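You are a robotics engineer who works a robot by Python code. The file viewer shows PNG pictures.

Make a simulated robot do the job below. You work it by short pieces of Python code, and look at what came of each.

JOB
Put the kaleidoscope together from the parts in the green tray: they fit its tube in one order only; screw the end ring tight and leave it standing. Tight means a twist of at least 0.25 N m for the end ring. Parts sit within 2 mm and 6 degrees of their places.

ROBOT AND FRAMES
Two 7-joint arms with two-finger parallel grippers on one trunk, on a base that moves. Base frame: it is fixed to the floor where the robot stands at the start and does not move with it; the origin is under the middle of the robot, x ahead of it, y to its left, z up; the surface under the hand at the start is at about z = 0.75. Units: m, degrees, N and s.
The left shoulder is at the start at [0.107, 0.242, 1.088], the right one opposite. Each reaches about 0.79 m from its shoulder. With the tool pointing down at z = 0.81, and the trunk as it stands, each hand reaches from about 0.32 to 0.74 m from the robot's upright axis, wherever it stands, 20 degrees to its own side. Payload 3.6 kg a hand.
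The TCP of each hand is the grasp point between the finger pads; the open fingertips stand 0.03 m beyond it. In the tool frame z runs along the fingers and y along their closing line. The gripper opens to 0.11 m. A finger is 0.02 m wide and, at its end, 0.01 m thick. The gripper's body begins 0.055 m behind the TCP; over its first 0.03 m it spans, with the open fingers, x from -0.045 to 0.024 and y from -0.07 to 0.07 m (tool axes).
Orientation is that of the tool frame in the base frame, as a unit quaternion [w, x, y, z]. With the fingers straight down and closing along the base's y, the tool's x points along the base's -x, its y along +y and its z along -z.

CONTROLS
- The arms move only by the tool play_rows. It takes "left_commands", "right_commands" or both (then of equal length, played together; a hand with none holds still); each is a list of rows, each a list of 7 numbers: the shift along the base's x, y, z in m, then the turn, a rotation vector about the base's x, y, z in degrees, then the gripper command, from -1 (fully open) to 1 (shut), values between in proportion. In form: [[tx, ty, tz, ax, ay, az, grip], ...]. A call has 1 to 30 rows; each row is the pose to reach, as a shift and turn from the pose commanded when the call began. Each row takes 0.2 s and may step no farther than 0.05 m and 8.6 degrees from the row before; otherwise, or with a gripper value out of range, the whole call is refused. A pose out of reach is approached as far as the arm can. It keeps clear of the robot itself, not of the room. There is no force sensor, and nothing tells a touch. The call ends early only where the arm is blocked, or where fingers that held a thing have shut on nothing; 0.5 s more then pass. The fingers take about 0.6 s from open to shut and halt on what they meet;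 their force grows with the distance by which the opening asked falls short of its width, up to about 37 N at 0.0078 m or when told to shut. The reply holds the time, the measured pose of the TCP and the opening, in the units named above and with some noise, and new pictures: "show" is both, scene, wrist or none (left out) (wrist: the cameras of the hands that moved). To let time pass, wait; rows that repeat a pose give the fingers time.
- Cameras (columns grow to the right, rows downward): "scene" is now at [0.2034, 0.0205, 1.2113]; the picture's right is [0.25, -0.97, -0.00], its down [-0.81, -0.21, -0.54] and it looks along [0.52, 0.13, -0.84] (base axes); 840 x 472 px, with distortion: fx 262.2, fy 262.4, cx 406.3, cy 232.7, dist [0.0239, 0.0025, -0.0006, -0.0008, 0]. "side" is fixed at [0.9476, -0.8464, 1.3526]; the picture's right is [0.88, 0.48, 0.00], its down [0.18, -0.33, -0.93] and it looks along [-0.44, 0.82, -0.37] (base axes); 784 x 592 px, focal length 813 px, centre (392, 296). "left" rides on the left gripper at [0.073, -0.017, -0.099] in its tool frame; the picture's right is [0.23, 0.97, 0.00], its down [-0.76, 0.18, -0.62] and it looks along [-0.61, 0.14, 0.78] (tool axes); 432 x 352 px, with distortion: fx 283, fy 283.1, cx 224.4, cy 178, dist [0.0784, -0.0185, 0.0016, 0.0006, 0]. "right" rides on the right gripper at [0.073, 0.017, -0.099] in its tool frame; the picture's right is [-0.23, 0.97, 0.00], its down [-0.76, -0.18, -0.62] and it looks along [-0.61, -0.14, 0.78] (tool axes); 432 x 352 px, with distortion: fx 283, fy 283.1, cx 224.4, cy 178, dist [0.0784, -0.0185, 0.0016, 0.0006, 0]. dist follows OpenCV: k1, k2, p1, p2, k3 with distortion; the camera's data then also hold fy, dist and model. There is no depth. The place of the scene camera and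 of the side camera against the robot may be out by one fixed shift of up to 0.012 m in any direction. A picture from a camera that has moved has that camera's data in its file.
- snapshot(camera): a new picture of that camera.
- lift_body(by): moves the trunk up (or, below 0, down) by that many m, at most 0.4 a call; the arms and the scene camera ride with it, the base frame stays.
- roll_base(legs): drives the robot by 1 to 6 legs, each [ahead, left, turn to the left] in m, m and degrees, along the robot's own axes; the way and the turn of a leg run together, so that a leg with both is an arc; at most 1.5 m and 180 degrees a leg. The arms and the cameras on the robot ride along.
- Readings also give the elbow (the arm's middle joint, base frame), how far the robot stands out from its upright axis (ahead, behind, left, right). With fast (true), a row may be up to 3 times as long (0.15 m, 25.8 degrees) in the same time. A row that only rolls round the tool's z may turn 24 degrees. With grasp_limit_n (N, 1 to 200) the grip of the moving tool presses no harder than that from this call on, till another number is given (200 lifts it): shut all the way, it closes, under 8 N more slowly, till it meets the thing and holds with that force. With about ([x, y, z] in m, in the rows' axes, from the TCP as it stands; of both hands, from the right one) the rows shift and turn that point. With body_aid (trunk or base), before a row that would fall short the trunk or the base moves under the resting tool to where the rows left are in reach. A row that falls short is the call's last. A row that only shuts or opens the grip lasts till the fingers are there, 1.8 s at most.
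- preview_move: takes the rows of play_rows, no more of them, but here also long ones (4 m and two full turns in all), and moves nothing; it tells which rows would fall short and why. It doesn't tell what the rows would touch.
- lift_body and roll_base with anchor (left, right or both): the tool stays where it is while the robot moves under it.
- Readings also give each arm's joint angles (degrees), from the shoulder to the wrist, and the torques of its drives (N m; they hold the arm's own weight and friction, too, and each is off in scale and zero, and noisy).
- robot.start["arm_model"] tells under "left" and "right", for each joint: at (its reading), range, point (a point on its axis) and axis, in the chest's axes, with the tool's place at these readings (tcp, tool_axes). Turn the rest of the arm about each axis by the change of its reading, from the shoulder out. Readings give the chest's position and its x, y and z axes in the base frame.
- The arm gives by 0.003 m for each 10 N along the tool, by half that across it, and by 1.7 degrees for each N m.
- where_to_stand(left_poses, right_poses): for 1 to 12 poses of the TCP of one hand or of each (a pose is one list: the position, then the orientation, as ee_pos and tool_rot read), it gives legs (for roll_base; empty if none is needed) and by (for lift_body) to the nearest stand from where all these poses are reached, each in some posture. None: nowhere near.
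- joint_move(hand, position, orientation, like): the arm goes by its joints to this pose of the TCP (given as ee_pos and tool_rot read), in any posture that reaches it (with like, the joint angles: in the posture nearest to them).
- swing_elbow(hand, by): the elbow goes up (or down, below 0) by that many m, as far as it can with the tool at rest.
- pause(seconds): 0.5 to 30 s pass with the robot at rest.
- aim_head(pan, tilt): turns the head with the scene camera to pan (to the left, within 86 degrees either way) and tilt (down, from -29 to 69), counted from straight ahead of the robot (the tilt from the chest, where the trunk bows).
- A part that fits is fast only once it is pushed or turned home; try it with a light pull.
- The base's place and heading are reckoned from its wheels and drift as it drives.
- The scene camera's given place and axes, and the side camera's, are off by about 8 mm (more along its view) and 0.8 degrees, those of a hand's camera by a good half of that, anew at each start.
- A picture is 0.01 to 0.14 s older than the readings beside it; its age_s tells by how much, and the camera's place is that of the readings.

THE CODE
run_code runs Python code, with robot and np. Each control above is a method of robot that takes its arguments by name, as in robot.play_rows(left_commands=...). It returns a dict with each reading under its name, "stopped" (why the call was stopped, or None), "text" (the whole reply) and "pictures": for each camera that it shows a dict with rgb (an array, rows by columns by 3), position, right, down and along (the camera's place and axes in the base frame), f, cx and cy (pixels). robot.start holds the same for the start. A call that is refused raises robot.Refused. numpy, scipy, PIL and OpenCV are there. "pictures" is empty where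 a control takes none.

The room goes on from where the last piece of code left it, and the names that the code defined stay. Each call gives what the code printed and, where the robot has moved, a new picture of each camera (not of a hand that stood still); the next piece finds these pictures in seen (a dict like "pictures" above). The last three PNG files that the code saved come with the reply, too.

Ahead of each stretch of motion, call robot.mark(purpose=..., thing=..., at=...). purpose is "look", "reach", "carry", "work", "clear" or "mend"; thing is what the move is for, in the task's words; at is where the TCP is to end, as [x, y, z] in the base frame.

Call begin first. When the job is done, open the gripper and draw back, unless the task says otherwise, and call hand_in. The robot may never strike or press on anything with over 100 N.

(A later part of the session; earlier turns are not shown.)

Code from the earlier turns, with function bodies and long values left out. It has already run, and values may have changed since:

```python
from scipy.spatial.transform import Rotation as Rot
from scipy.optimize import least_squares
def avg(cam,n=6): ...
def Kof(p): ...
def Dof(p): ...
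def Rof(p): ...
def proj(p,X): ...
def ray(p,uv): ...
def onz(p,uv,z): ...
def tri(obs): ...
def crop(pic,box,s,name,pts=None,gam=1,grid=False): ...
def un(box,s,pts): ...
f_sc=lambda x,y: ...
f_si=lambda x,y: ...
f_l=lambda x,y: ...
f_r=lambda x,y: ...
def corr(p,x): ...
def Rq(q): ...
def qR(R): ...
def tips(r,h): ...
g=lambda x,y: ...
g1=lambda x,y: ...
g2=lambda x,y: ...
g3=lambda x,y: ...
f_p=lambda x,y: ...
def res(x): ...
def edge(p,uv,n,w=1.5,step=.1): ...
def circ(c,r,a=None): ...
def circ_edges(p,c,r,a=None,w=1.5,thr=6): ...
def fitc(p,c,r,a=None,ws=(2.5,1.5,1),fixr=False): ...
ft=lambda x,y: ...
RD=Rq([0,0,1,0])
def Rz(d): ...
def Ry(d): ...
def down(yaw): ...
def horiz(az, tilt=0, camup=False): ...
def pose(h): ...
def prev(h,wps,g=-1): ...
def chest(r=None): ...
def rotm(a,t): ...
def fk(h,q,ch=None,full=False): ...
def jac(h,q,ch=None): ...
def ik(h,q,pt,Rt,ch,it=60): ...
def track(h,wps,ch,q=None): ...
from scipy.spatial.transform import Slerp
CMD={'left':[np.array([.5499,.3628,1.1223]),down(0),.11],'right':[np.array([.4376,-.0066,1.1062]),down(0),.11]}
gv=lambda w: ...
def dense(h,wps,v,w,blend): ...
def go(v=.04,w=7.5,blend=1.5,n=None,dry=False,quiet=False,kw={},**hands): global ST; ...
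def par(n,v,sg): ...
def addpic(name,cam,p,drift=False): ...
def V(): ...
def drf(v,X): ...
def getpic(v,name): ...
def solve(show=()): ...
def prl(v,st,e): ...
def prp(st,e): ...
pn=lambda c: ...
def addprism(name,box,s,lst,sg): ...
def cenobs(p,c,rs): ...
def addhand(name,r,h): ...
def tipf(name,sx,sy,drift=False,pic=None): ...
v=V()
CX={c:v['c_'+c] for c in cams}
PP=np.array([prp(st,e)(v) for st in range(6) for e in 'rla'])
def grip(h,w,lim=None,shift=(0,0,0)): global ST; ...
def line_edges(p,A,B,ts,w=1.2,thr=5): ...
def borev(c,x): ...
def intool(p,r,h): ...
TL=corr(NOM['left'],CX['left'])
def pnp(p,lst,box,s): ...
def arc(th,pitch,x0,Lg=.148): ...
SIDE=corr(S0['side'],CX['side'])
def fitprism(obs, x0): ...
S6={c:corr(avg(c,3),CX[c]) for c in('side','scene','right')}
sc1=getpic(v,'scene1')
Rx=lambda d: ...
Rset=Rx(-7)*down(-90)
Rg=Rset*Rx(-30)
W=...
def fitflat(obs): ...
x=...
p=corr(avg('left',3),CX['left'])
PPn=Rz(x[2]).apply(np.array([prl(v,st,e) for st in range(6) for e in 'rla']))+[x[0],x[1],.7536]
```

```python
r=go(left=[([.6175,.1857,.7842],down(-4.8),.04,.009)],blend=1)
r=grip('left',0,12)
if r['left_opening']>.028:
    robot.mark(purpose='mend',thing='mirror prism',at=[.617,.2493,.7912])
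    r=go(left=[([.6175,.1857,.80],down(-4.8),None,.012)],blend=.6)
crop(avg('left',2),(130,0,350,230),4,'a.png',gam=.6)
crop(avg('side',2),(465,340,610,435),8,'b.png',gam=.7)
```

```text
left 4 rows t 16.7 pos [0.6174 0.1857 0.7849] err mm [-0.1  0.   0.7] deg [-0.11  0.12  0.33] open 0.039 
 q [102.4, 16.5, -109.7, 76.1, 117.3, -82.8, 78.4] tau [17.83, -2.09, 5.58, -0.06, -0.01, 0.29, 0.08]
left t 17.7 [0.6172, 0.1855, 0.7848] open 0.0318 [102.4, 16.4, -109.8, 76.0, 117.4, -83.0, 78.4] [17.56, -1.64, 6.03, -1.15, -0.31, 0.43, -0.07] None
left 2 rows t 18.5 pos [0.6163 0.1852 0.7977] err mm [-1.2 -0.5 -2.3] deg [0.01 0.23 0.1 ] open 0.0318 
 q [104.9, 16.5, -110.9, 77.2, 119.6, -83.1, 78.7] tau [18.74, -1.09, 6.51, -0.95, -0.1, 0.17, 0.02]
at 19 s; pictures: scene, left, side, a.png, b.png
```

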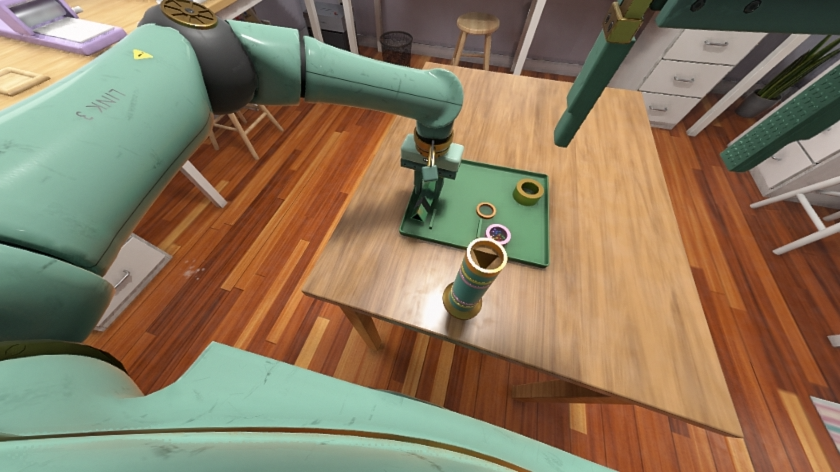

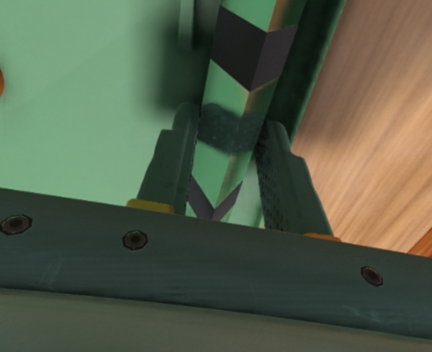

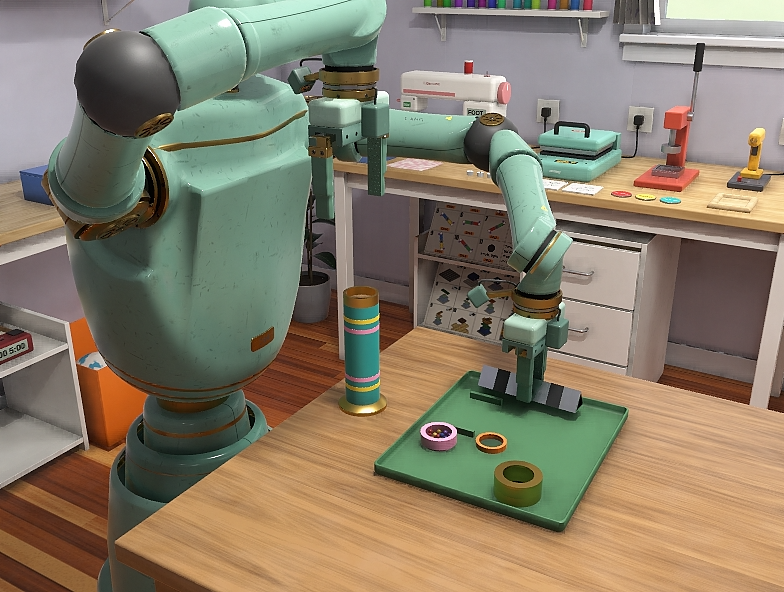

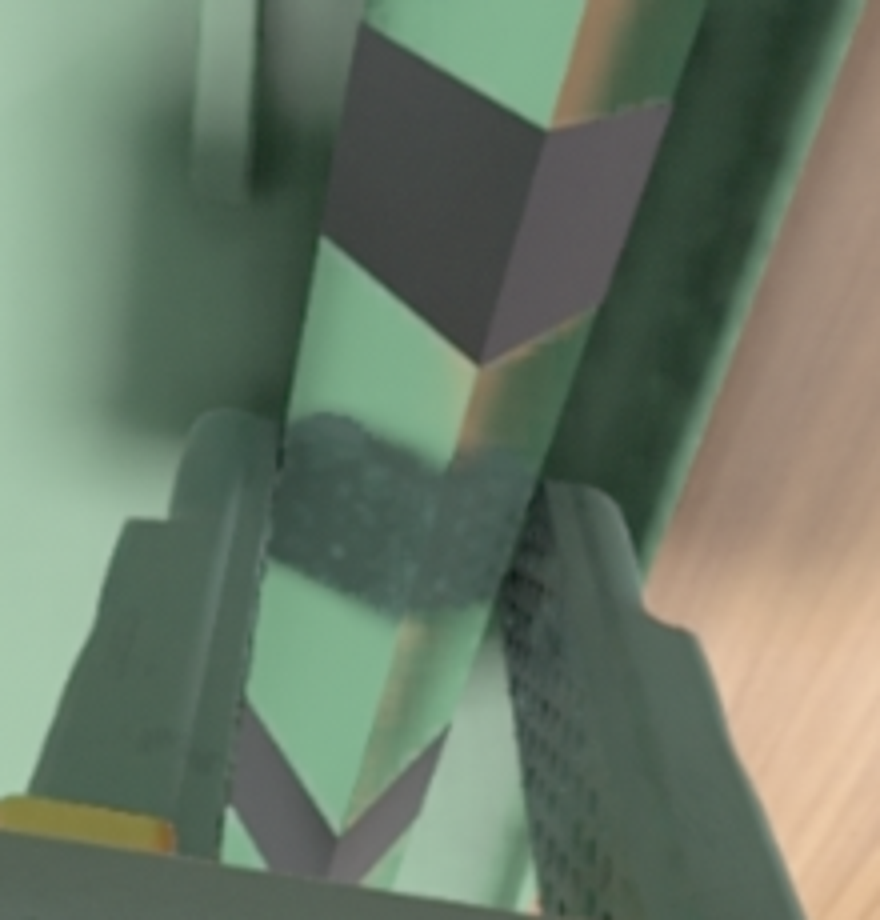

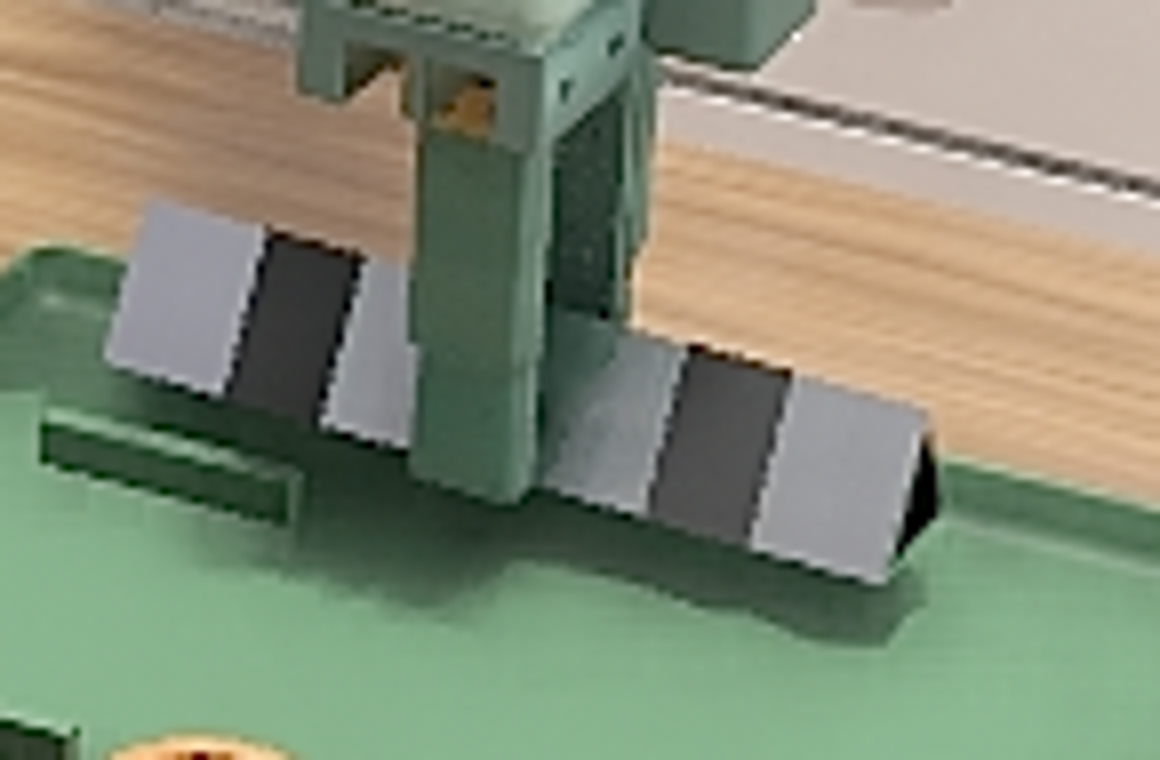

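```python
Rset=Rx(-7)*down(-90.7)
r=go(left=[([.619,.205,.803],down(-35)),([.62,.245,.801],Rx(-4)*down(-90.7)),([.62,.2473,.7915],Rset,None,.007)],blend=1.2,w=8)
crop(avg('left',2),(130,0,350,230),4,'a.png',gam=.6)
crop(avg('side',2),(490,330,600,420),10,'b.png',gam=.7)
sc=corr(avg('scene',3),CX['scene']);crop(sc,(375,145,455,215),12,'c.png',gam=.7)
```

```text
left 14 rows t 21.9 pos [0.6187 0.2479 0.7923] err mm [-1.3  0.6  0.8] deg [0.19 0.04 0.05] open 0.031 
 q [94.4, 30.6, -95.2, 82.2, 112.9, -87.5, -13.4] tau [16.17, -1.19, 5.71, 0.14, -0.14, 0.42, -0.01]
at 22 s; pictures: scene, left, side, a.png, b.png, c.png
```

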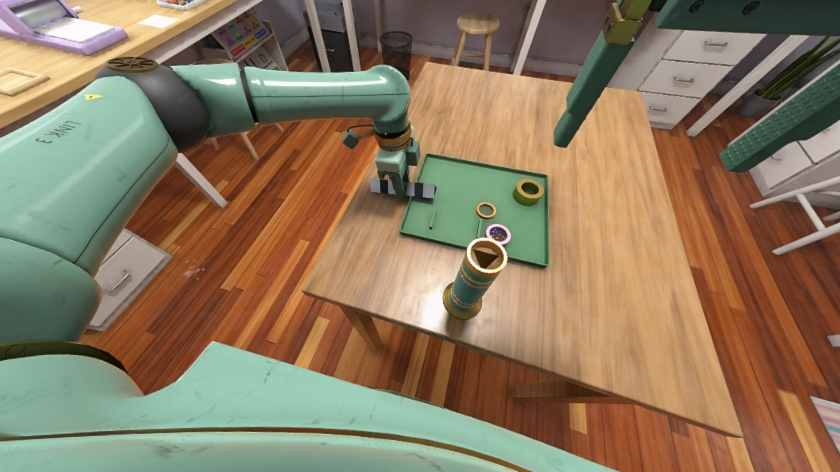

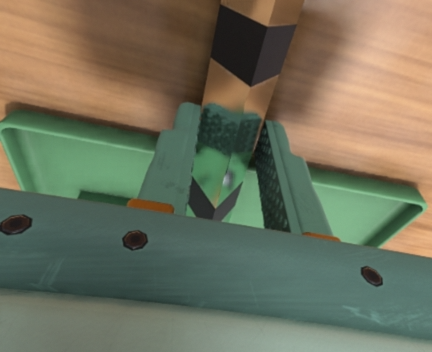

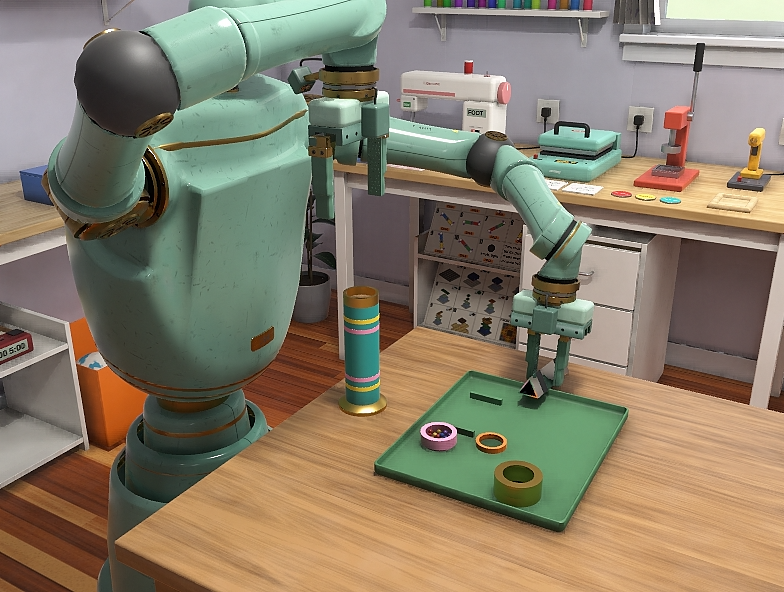

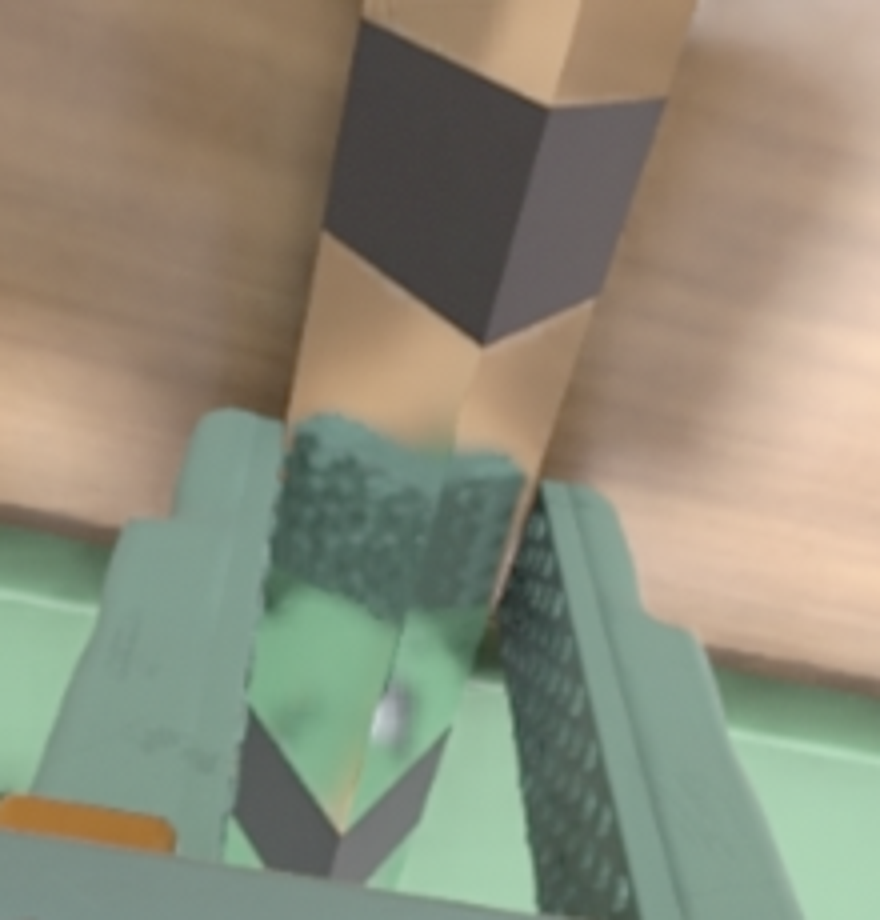

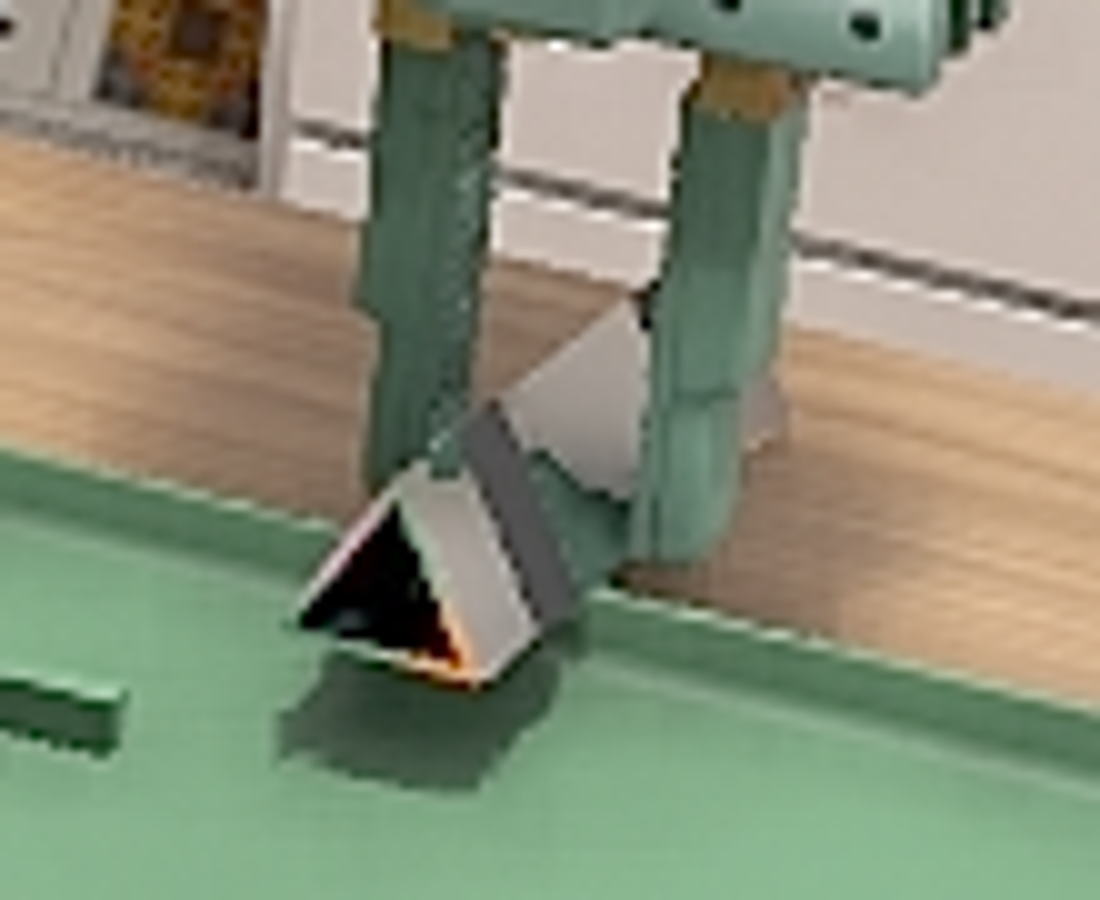

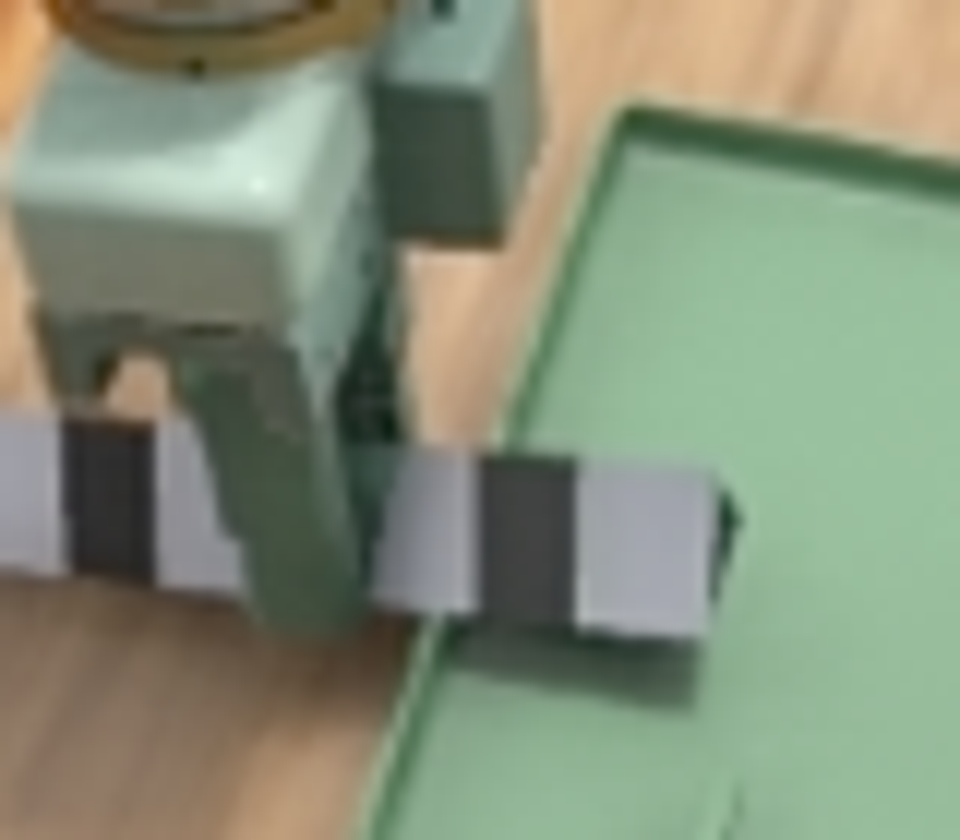

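```python
r=grip('left',.044)
Pc=CMD['left'][0]+Rset.apply([0,0,.0315])
def fp(x,phi,ty,tz):
    R=Rset*Rx(-phi);return (Pc+Rset.apply([x,ty,tz])-R.apply([0,0,.031]),R)
robot.mark(purpose='reach',thing='mirror prism',at=[float(a) for a in fp(-.0678,30,-.0004,-.0007)[0]])
r=go(left=[fp(-.002,4,0,-.010)+(.044,.014),fp(-.04,20,-.004,-.015)+(.042,.02),fp(-.0678,30,-.0039,-.0068)+(.036,.018)],blend=1)
p=avg('left',3)
crop(p,(130,0,350,230),5,'a.png',gam=.6)
sd=corr(avg('side',2),CX['side']);crop(sd,(490,340,580,420),12,'b.png',gam=.7)
```

```text
left t 23.2 [0.6185, 0.2471, 0.7899] open 0.044 [94.1, 30.6, -95.2, 82.3, 112.6, -87.2, -13.3] [17.48, -1.12, 6.69, 0.89, -0.2, 0.38, 0.02] None
left 6 rows t 24.8 pos [0.5994 0.1797 0.8008] err mm [-0.4 -0.8 -1.1] deg [-0.05 -0.01  0.07] open 0.037 
 q [92.0, 29.7, -99.0, 106.9, 68.4, -81.5, 22.6] tau [15.64, -0.94, 6.49, 1.56, -0.73, 0.07, 0.02]
at 25 s; pictures: scene, left, side, a.png, b.png
```

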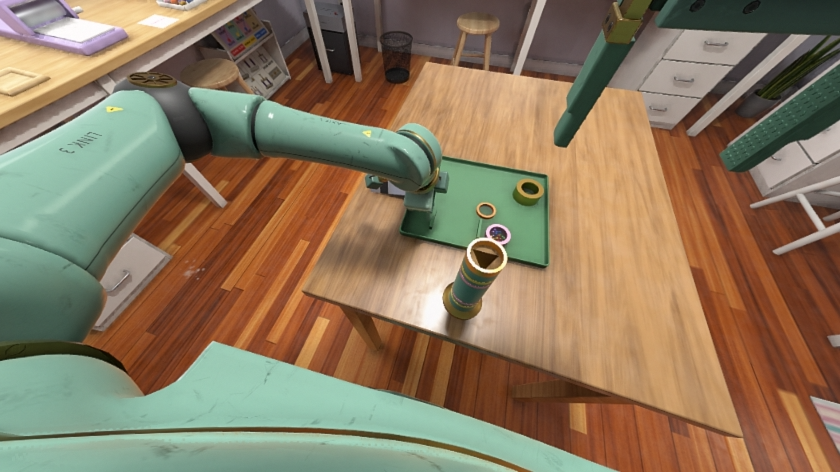

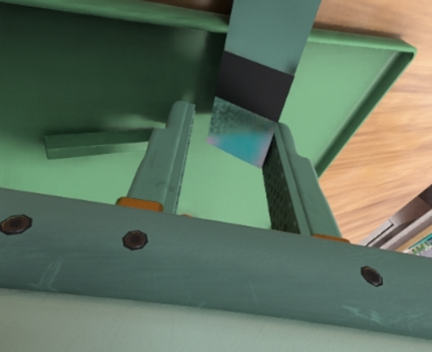

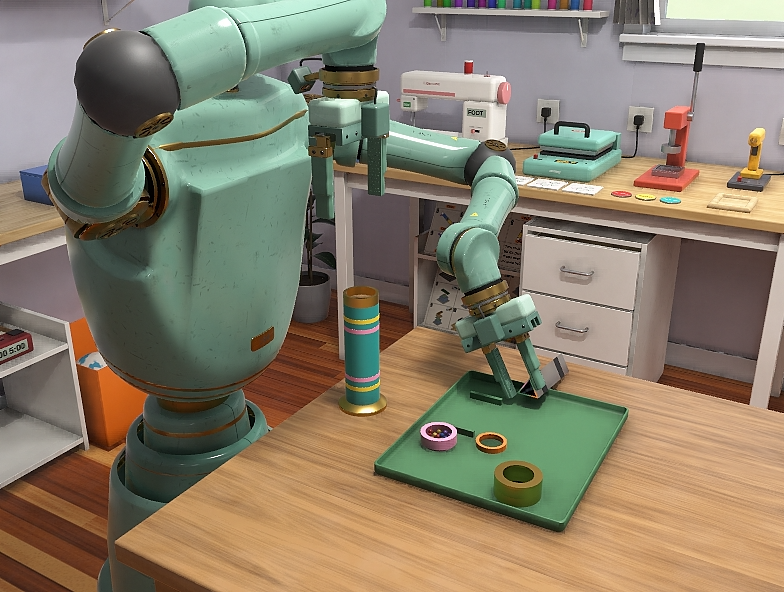

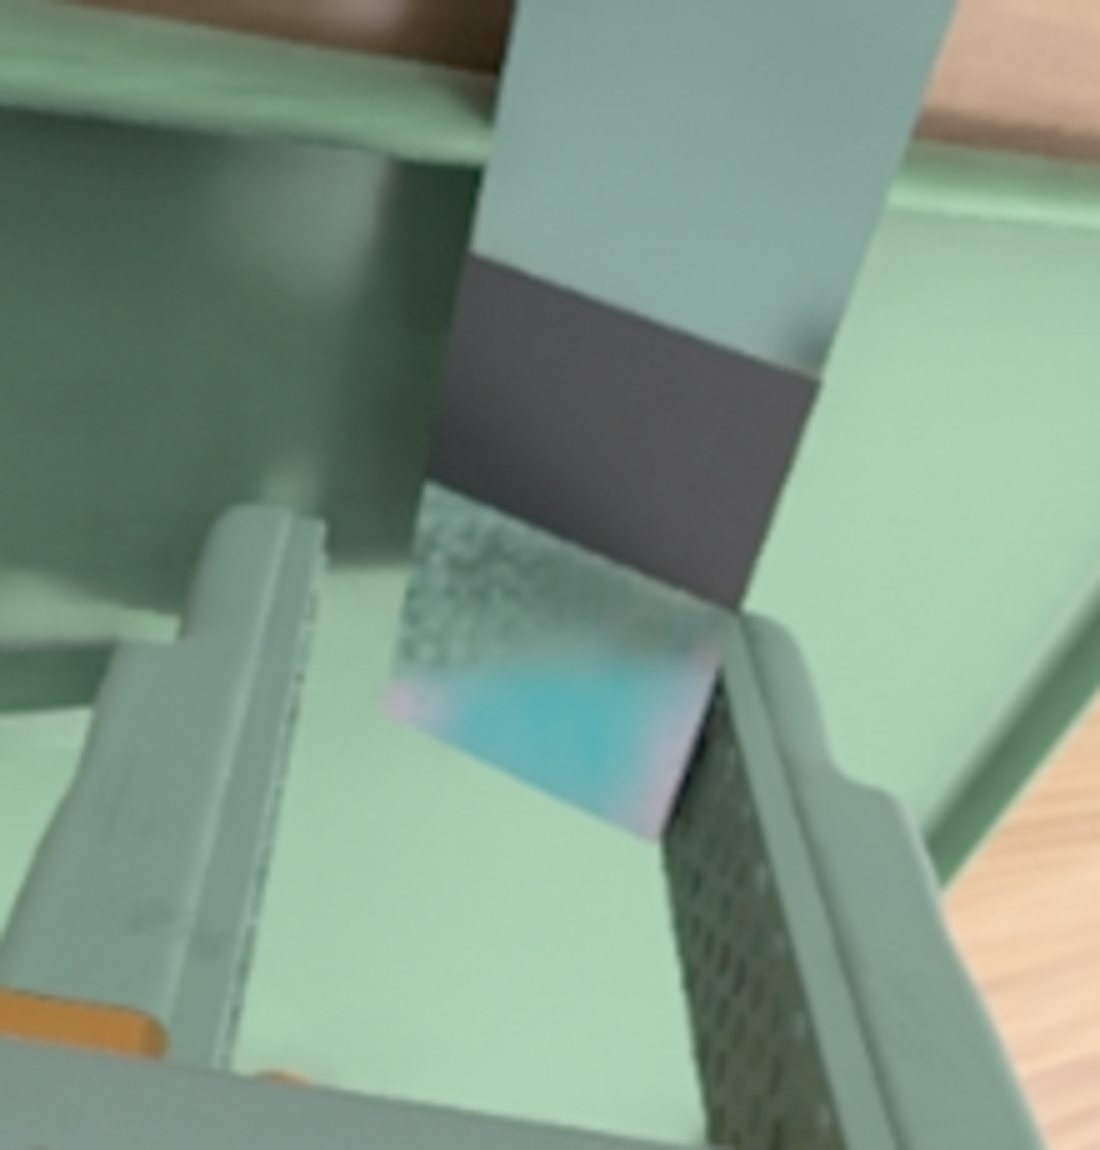

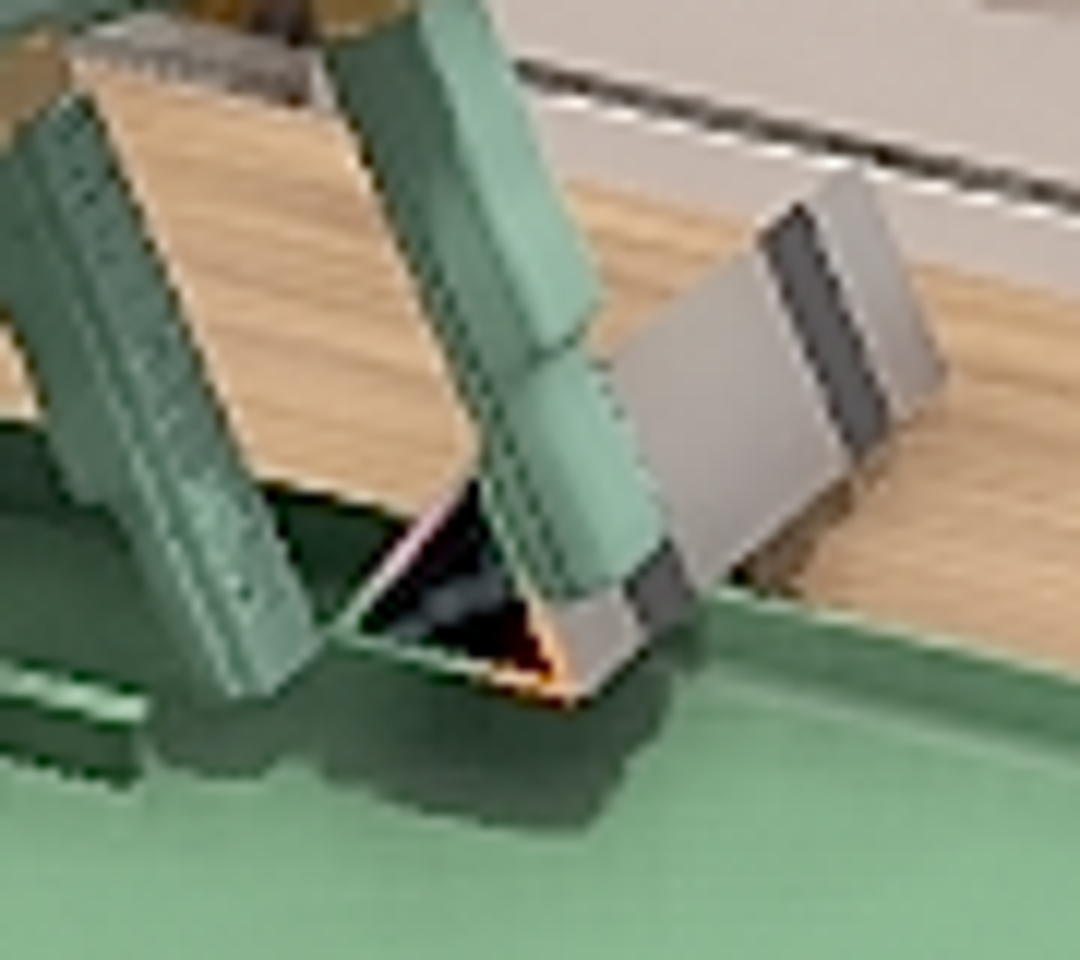

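```python
def pnp2(lst,box=(130,0),s=5,x0=[-.009,0,.03,.52,0,0]):
    X=np.array([prl(v,st,e)-[v['pd'][1],0,0] for st,e,_,_ in lst]);uv=un(box,s,[l[2:] for l in lst])
    s_=least_squares(lambda x:np.r_[(proj(TL,(Rot.from_rotvec(x[3:])*RD).apply(X)+x[:3])-uv).ravel(),(x[3:]-x0[3:])*20],x0,x_scale=.001);x=s_.x
    print({e:(Rot.from_rotvec(x[3:])*RD).apply(prl(v,5,e)-[v['pd'][1],0,0])+x[:3] for e in 'rla'},np.degrees(x[3:]),np.abs(s_.fun).max());return x
pnp2([(3,'r',469,251),(3,'a',821,381),(4,'r',426,479),(4,'a',738,614),(5,'r',382,712),(5,'a',657,846)])
x=fitprism([(SIDE,[(5,'r',335,634),(5,'a',472,456),(5,'l',578,712),(0,'a',853,168),(0,'l',950,377),(1,'a',802,200),(2,'a',755,238),(1,'l',893,428),(2,'l',850,467),(4,'l',648,645),(3,'l',700,598)],(490,340),12)],np.r_[.62,.32,.76,0,0,-1.57])
pp,R=CMD['left'][:2]
for e in 'rla': print(e,R.inv().apply(Rot.from_rotvec(x[3:]).apply(prl(v,5,e)-[-v['pd'][1],0,v['pd'][0]*.2887])+x[:3]-pp))
crop(sd,(490,340,580,420),12,'b.png',proj(sd,tips(r,'left')),gam=.7)
```

```text
{'r': array([-0.0072, -0.0105,  0.0264]), 'l': array([-0.0065,  0.0164,  0.0424]), 'a': array([-0.0064,  0.0168,  0.011 ])} [30.736  -0.5929 -1.4682] 0.5125062673488292
foot [0.6223 0.3167 0.7599] top [0.6215 0.1653 0.7856] edge [0.6224 0.3152 0.7511] rot [ -6.9908  -8.1192 -90.0053] res 0.8806578323552117
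r [-0.0133 -0.0082  0.0268]
l [-0.013   0.0192  0.0421]
a [-0.0119  0.0188  0.0107]
at 25 s; pictures: b.png
```

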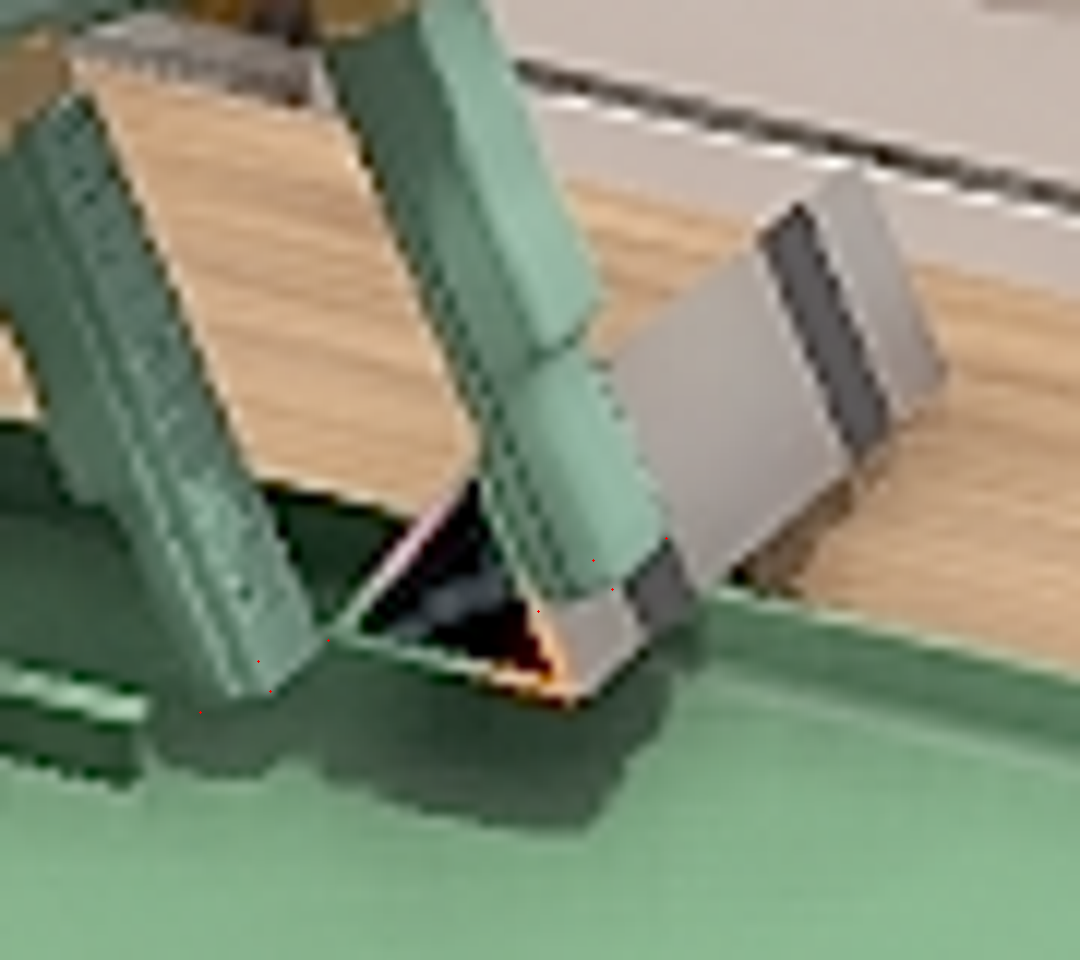

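```python
pp,R=CMD['left'][:2]
r=go(left=[(pp+R.apply([.001,.003,.0075]),R,.036,.008)],blend=.8)
r=grip('left',0,25)
S7=avg('left',3)
crop(S7,(130,0,350,230),5,'a.png',gam=.6)
sd=corr(avg('side',2),CX['side']);crop(sd,(490,340,580,420),12,'b.png',gam=.7)
```

```text
left 2 rows t 25.6 pos [0.6059 0.1803 0.7947] err mm [-0.2 -0.5 -2.1] deg [0.13 0.16 0.02] open 0.037 
 q [91.4, 29.4, -98.9, 105.0, 67.9, -80.2, 21.1] tau [16.17, -1.84, 6.87, 1.35, -0.69, 0.12, 0.01]
left t 26.5 [0.6057, 0.18, 0.7951] open 0.0274 [91.5, 29.3, -98.9, 105.0, 68.0, -80.3, 21.1] [15.22, -1.84, 6.08, 1.56, -0.53, 0.17, 0.08] None
at 27 s; pictures: scene, left, side, a.png, b.png
```

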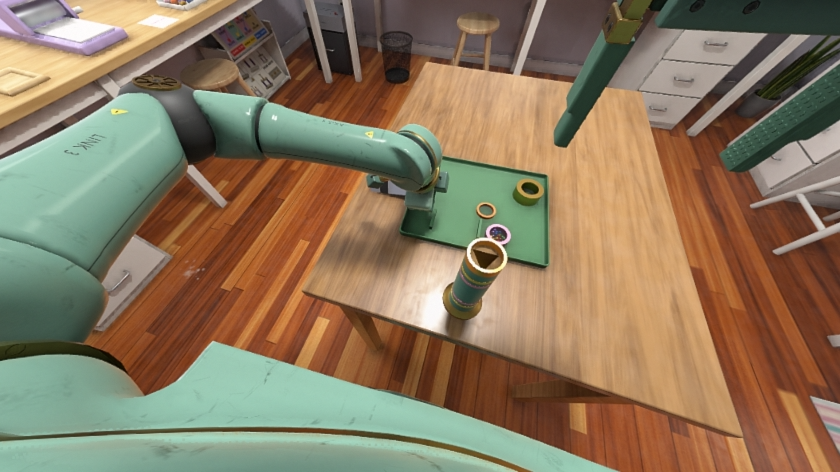

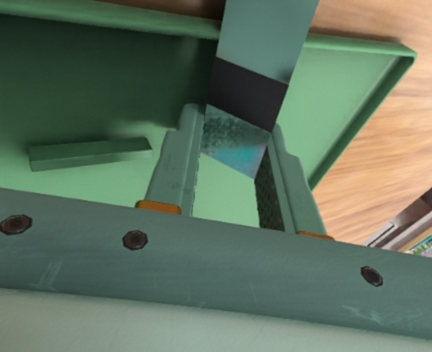

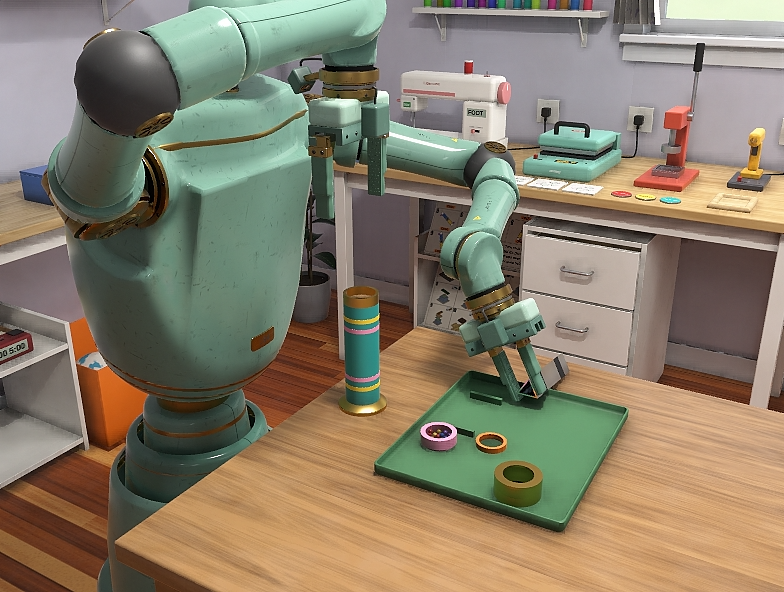

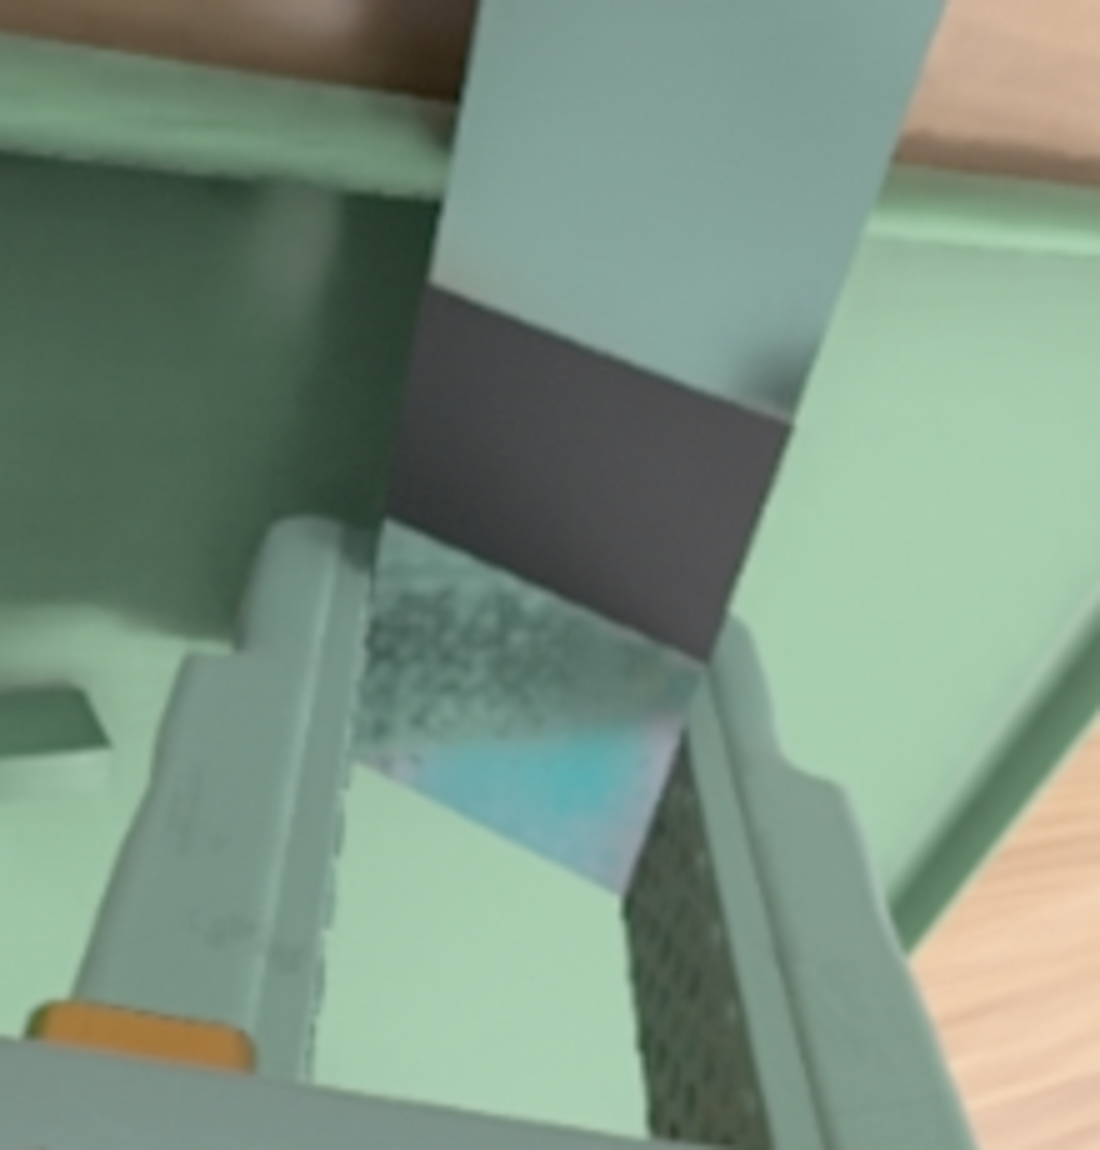

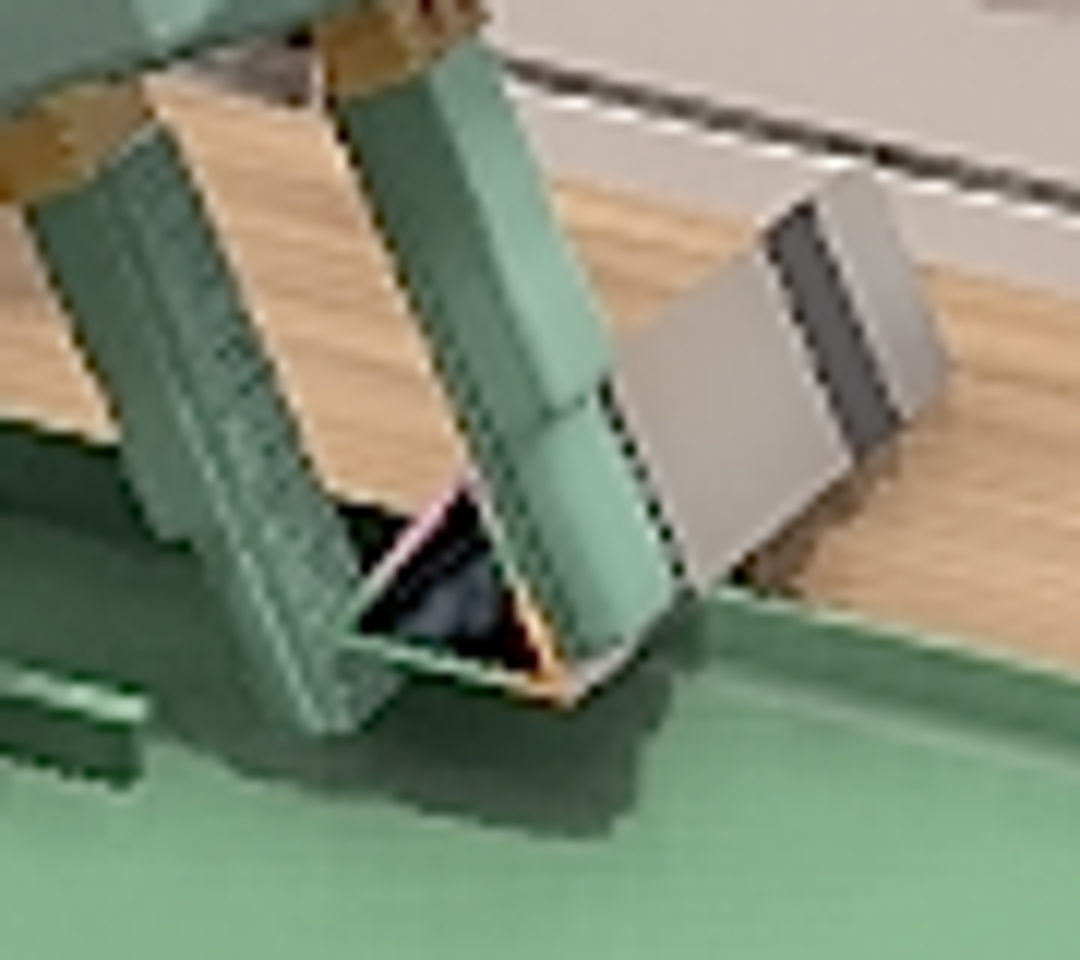

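```python
pnp2([(3,'r',430,282),(3,'a',795,427),(4,'r',386,516),(4,'a',706,668),(5,'a',623,901)])
TUBE=v['tube'].copy();RI=horiz(-92.5);FOOT=np.array([.1456,.0046,.018])
pre=TUBE+[0,0,.012]-RI.apply(FOOT);print(pre)
robot.mark(purpose='carry',thing='mirror prism',at=[float(pre[0]),float(pre[1]),.94])
pp,R=CMD['left'][:2];sl=Slerp([0,1],Rot.concatenate([R,RI]))
r=go(left=[(pp+[-.003,0,.04],sl(.03),None,.022)],blend=1)
S8=avg('left',3);crop(S8,(130,0,350,230),5,'a.png',gam=.6)
WLc=[([.56,.17,.97],sl(.5)),([.47,.135,1.095],sl(.95)),(pre,RI,None,.025)]
WRc=[([.385,-.075,1.107],down(20),.052),([.385,-.075,1.107],down(20),.052)]
a=go(left=WLc,right=WRc,dry=True)
```

```text
{'r': array([-0.0081, -0.014 ,  0.0187]), 'l': array([-0.0077,  0.0132,  0.0344]), 'a': array([-0.0076,  0.0132,  0.003 ])} [29.895  -0.3217 -0.8531] 0.5803731113085036
[0.3965 0.0901 1.0851]
left 3 rows t 27.5 pos [0.603  0.1804 0.8354] err mm [-0.1 -0.4 -1.4] deg [-0.12  0.14  0.38] open 0.0274 
 q [95.2, 31.7, -96.2, 108.7, 74.1, -81.4, 20.2] tau [15.91, -1.02, 7.23, 0.65, -0.67, 0.28, -0.07]
16 rows: every row is in reach
at 28 s; pictures: scene, left, side, a.png
```

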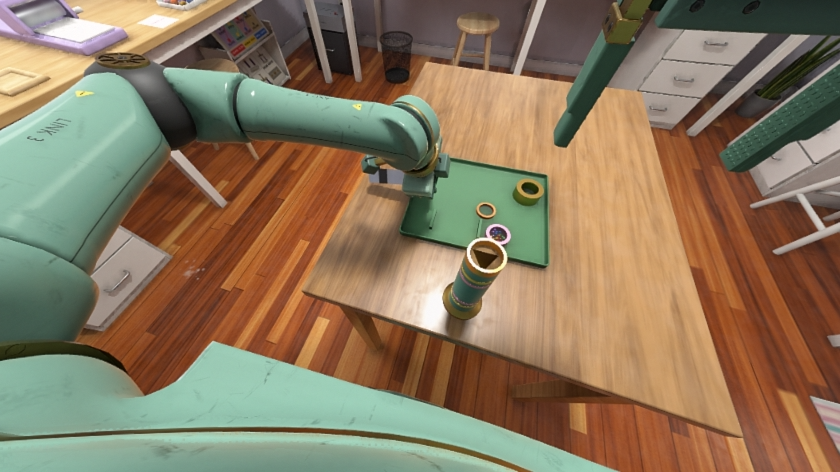

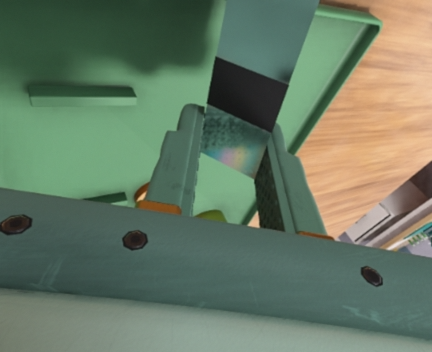

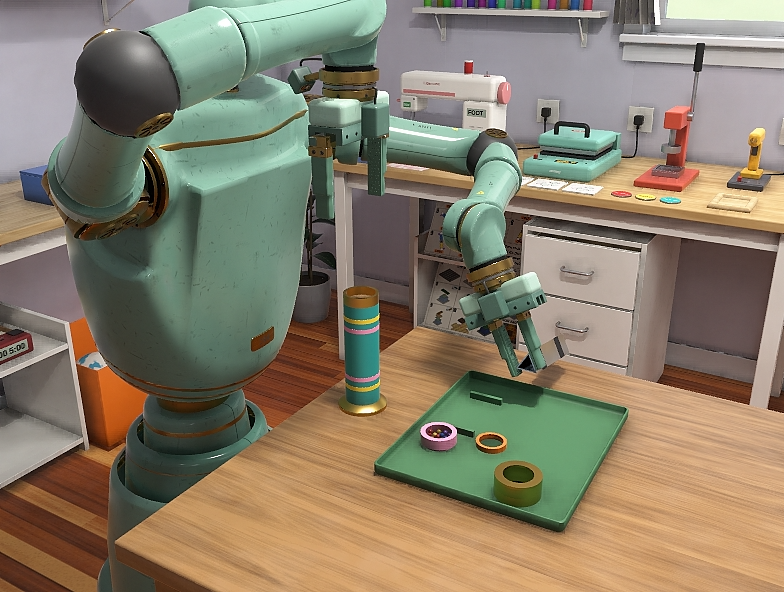

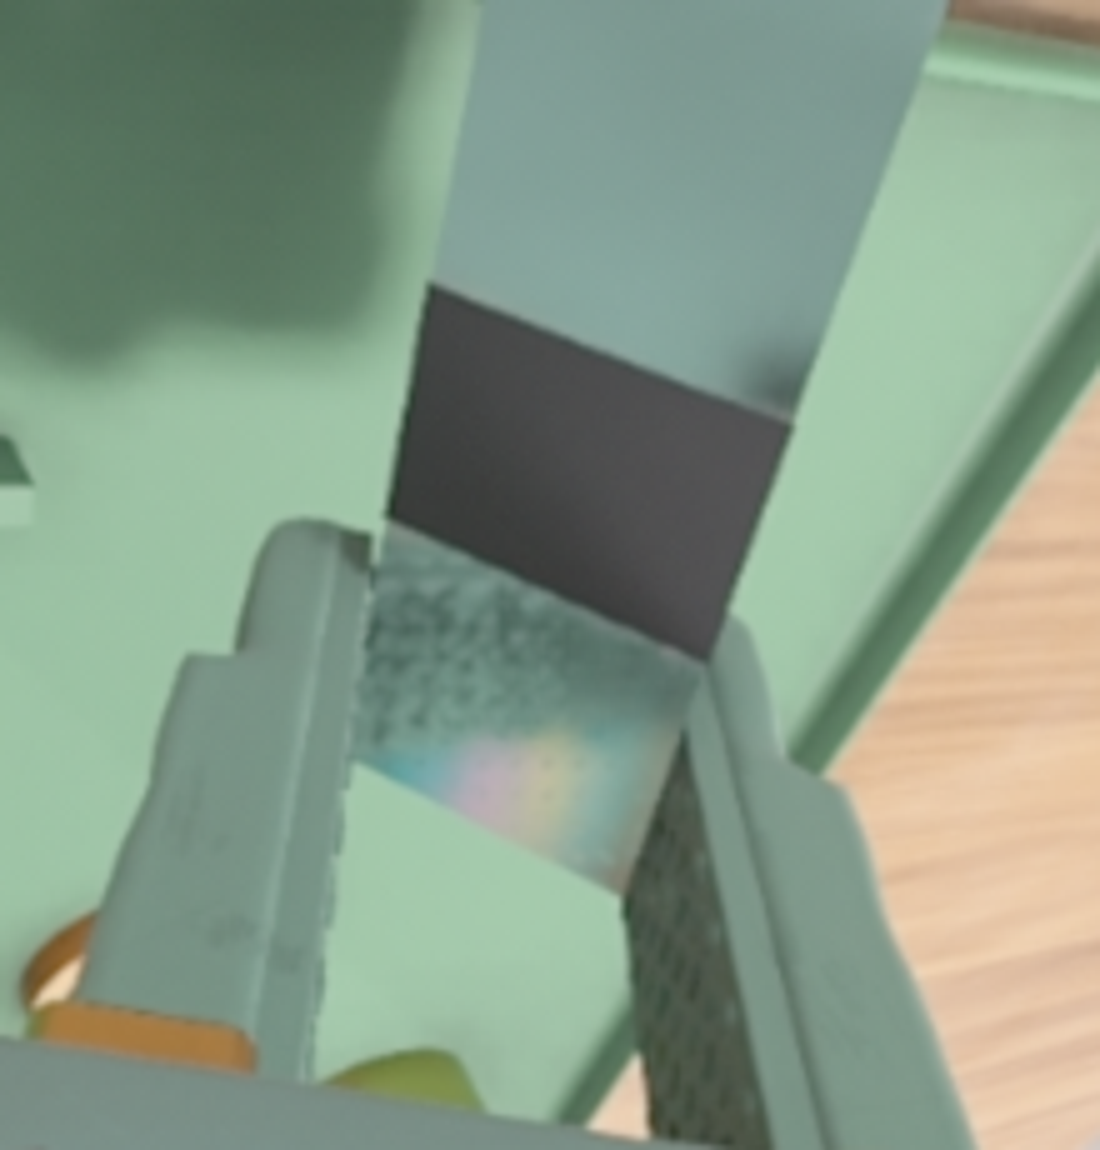

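```python
WRc=[([.387,-.073,1.107],down(19),.052,.012),([.385,-.075,1.107],down(20),.052,.0006)]
r=go(left=WLc,right=WRc,n=18)
def look(cs=('scene','side','right','left'),n=4): return {c:corr(avg(c,n),CX[c]) for c in cs}
L=look()
def prism_pts(foot,Rp): return {(st,e):Rp.apply(prl(v,st,e)-[-v['pd'][1],0,v['pd'][0]*.2887])+foot for st in range(6) for e in 'rla'}
pp,R=CMD['left'][:2];Rp0=R*Rx(30)*RD;foot0=pp+R.apply(FOOT)
X=np.r_[np.array(list(prism_pts(foot0,Rp0).values())),circ(TUBE,.025)]
crop(L['side'],(325,165,400,315),8,'a.png',proj(L['side'],X),gam=.8)
crop(L['scene'],(455,125,555,285),8,'b.png',proj(L['scene'],X),gam=.8)
crop(L['right'],(320,40,432,200),7,'c.png',proj(L['right'],X),gam=.8)
```

```text
left 18 rows t 32.0 pos [0.397  0.0895 1.085 ] err mm [ 0.5 -0.6 -0.1] deg [0.29 0.17 0.04] open 0.0274 
 q [87.7, 49.6, -73.5, 139.1, 114.5, -13.7, -21.0] tau [11.75, -0.18, 6.16, 0.32, -0.08, 1.03, -0.05]
right 18 rows t 32.0 pos [ 0.3837 -0.0756  1.1078] err mm [-1.3 -0.6  0.8] deg [0.05 0.36 0.04] open 0.0521 
 q [142.9, 47.8, -87.4, 126.5, -91.9, 122.3, -159.8] tau [10.34, -2.27, 3.92, -2.76, -0.07, 0.24, 0.15]
at 32 s; pictures: scene, right, left, side, a.png, b.png, c.png
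```

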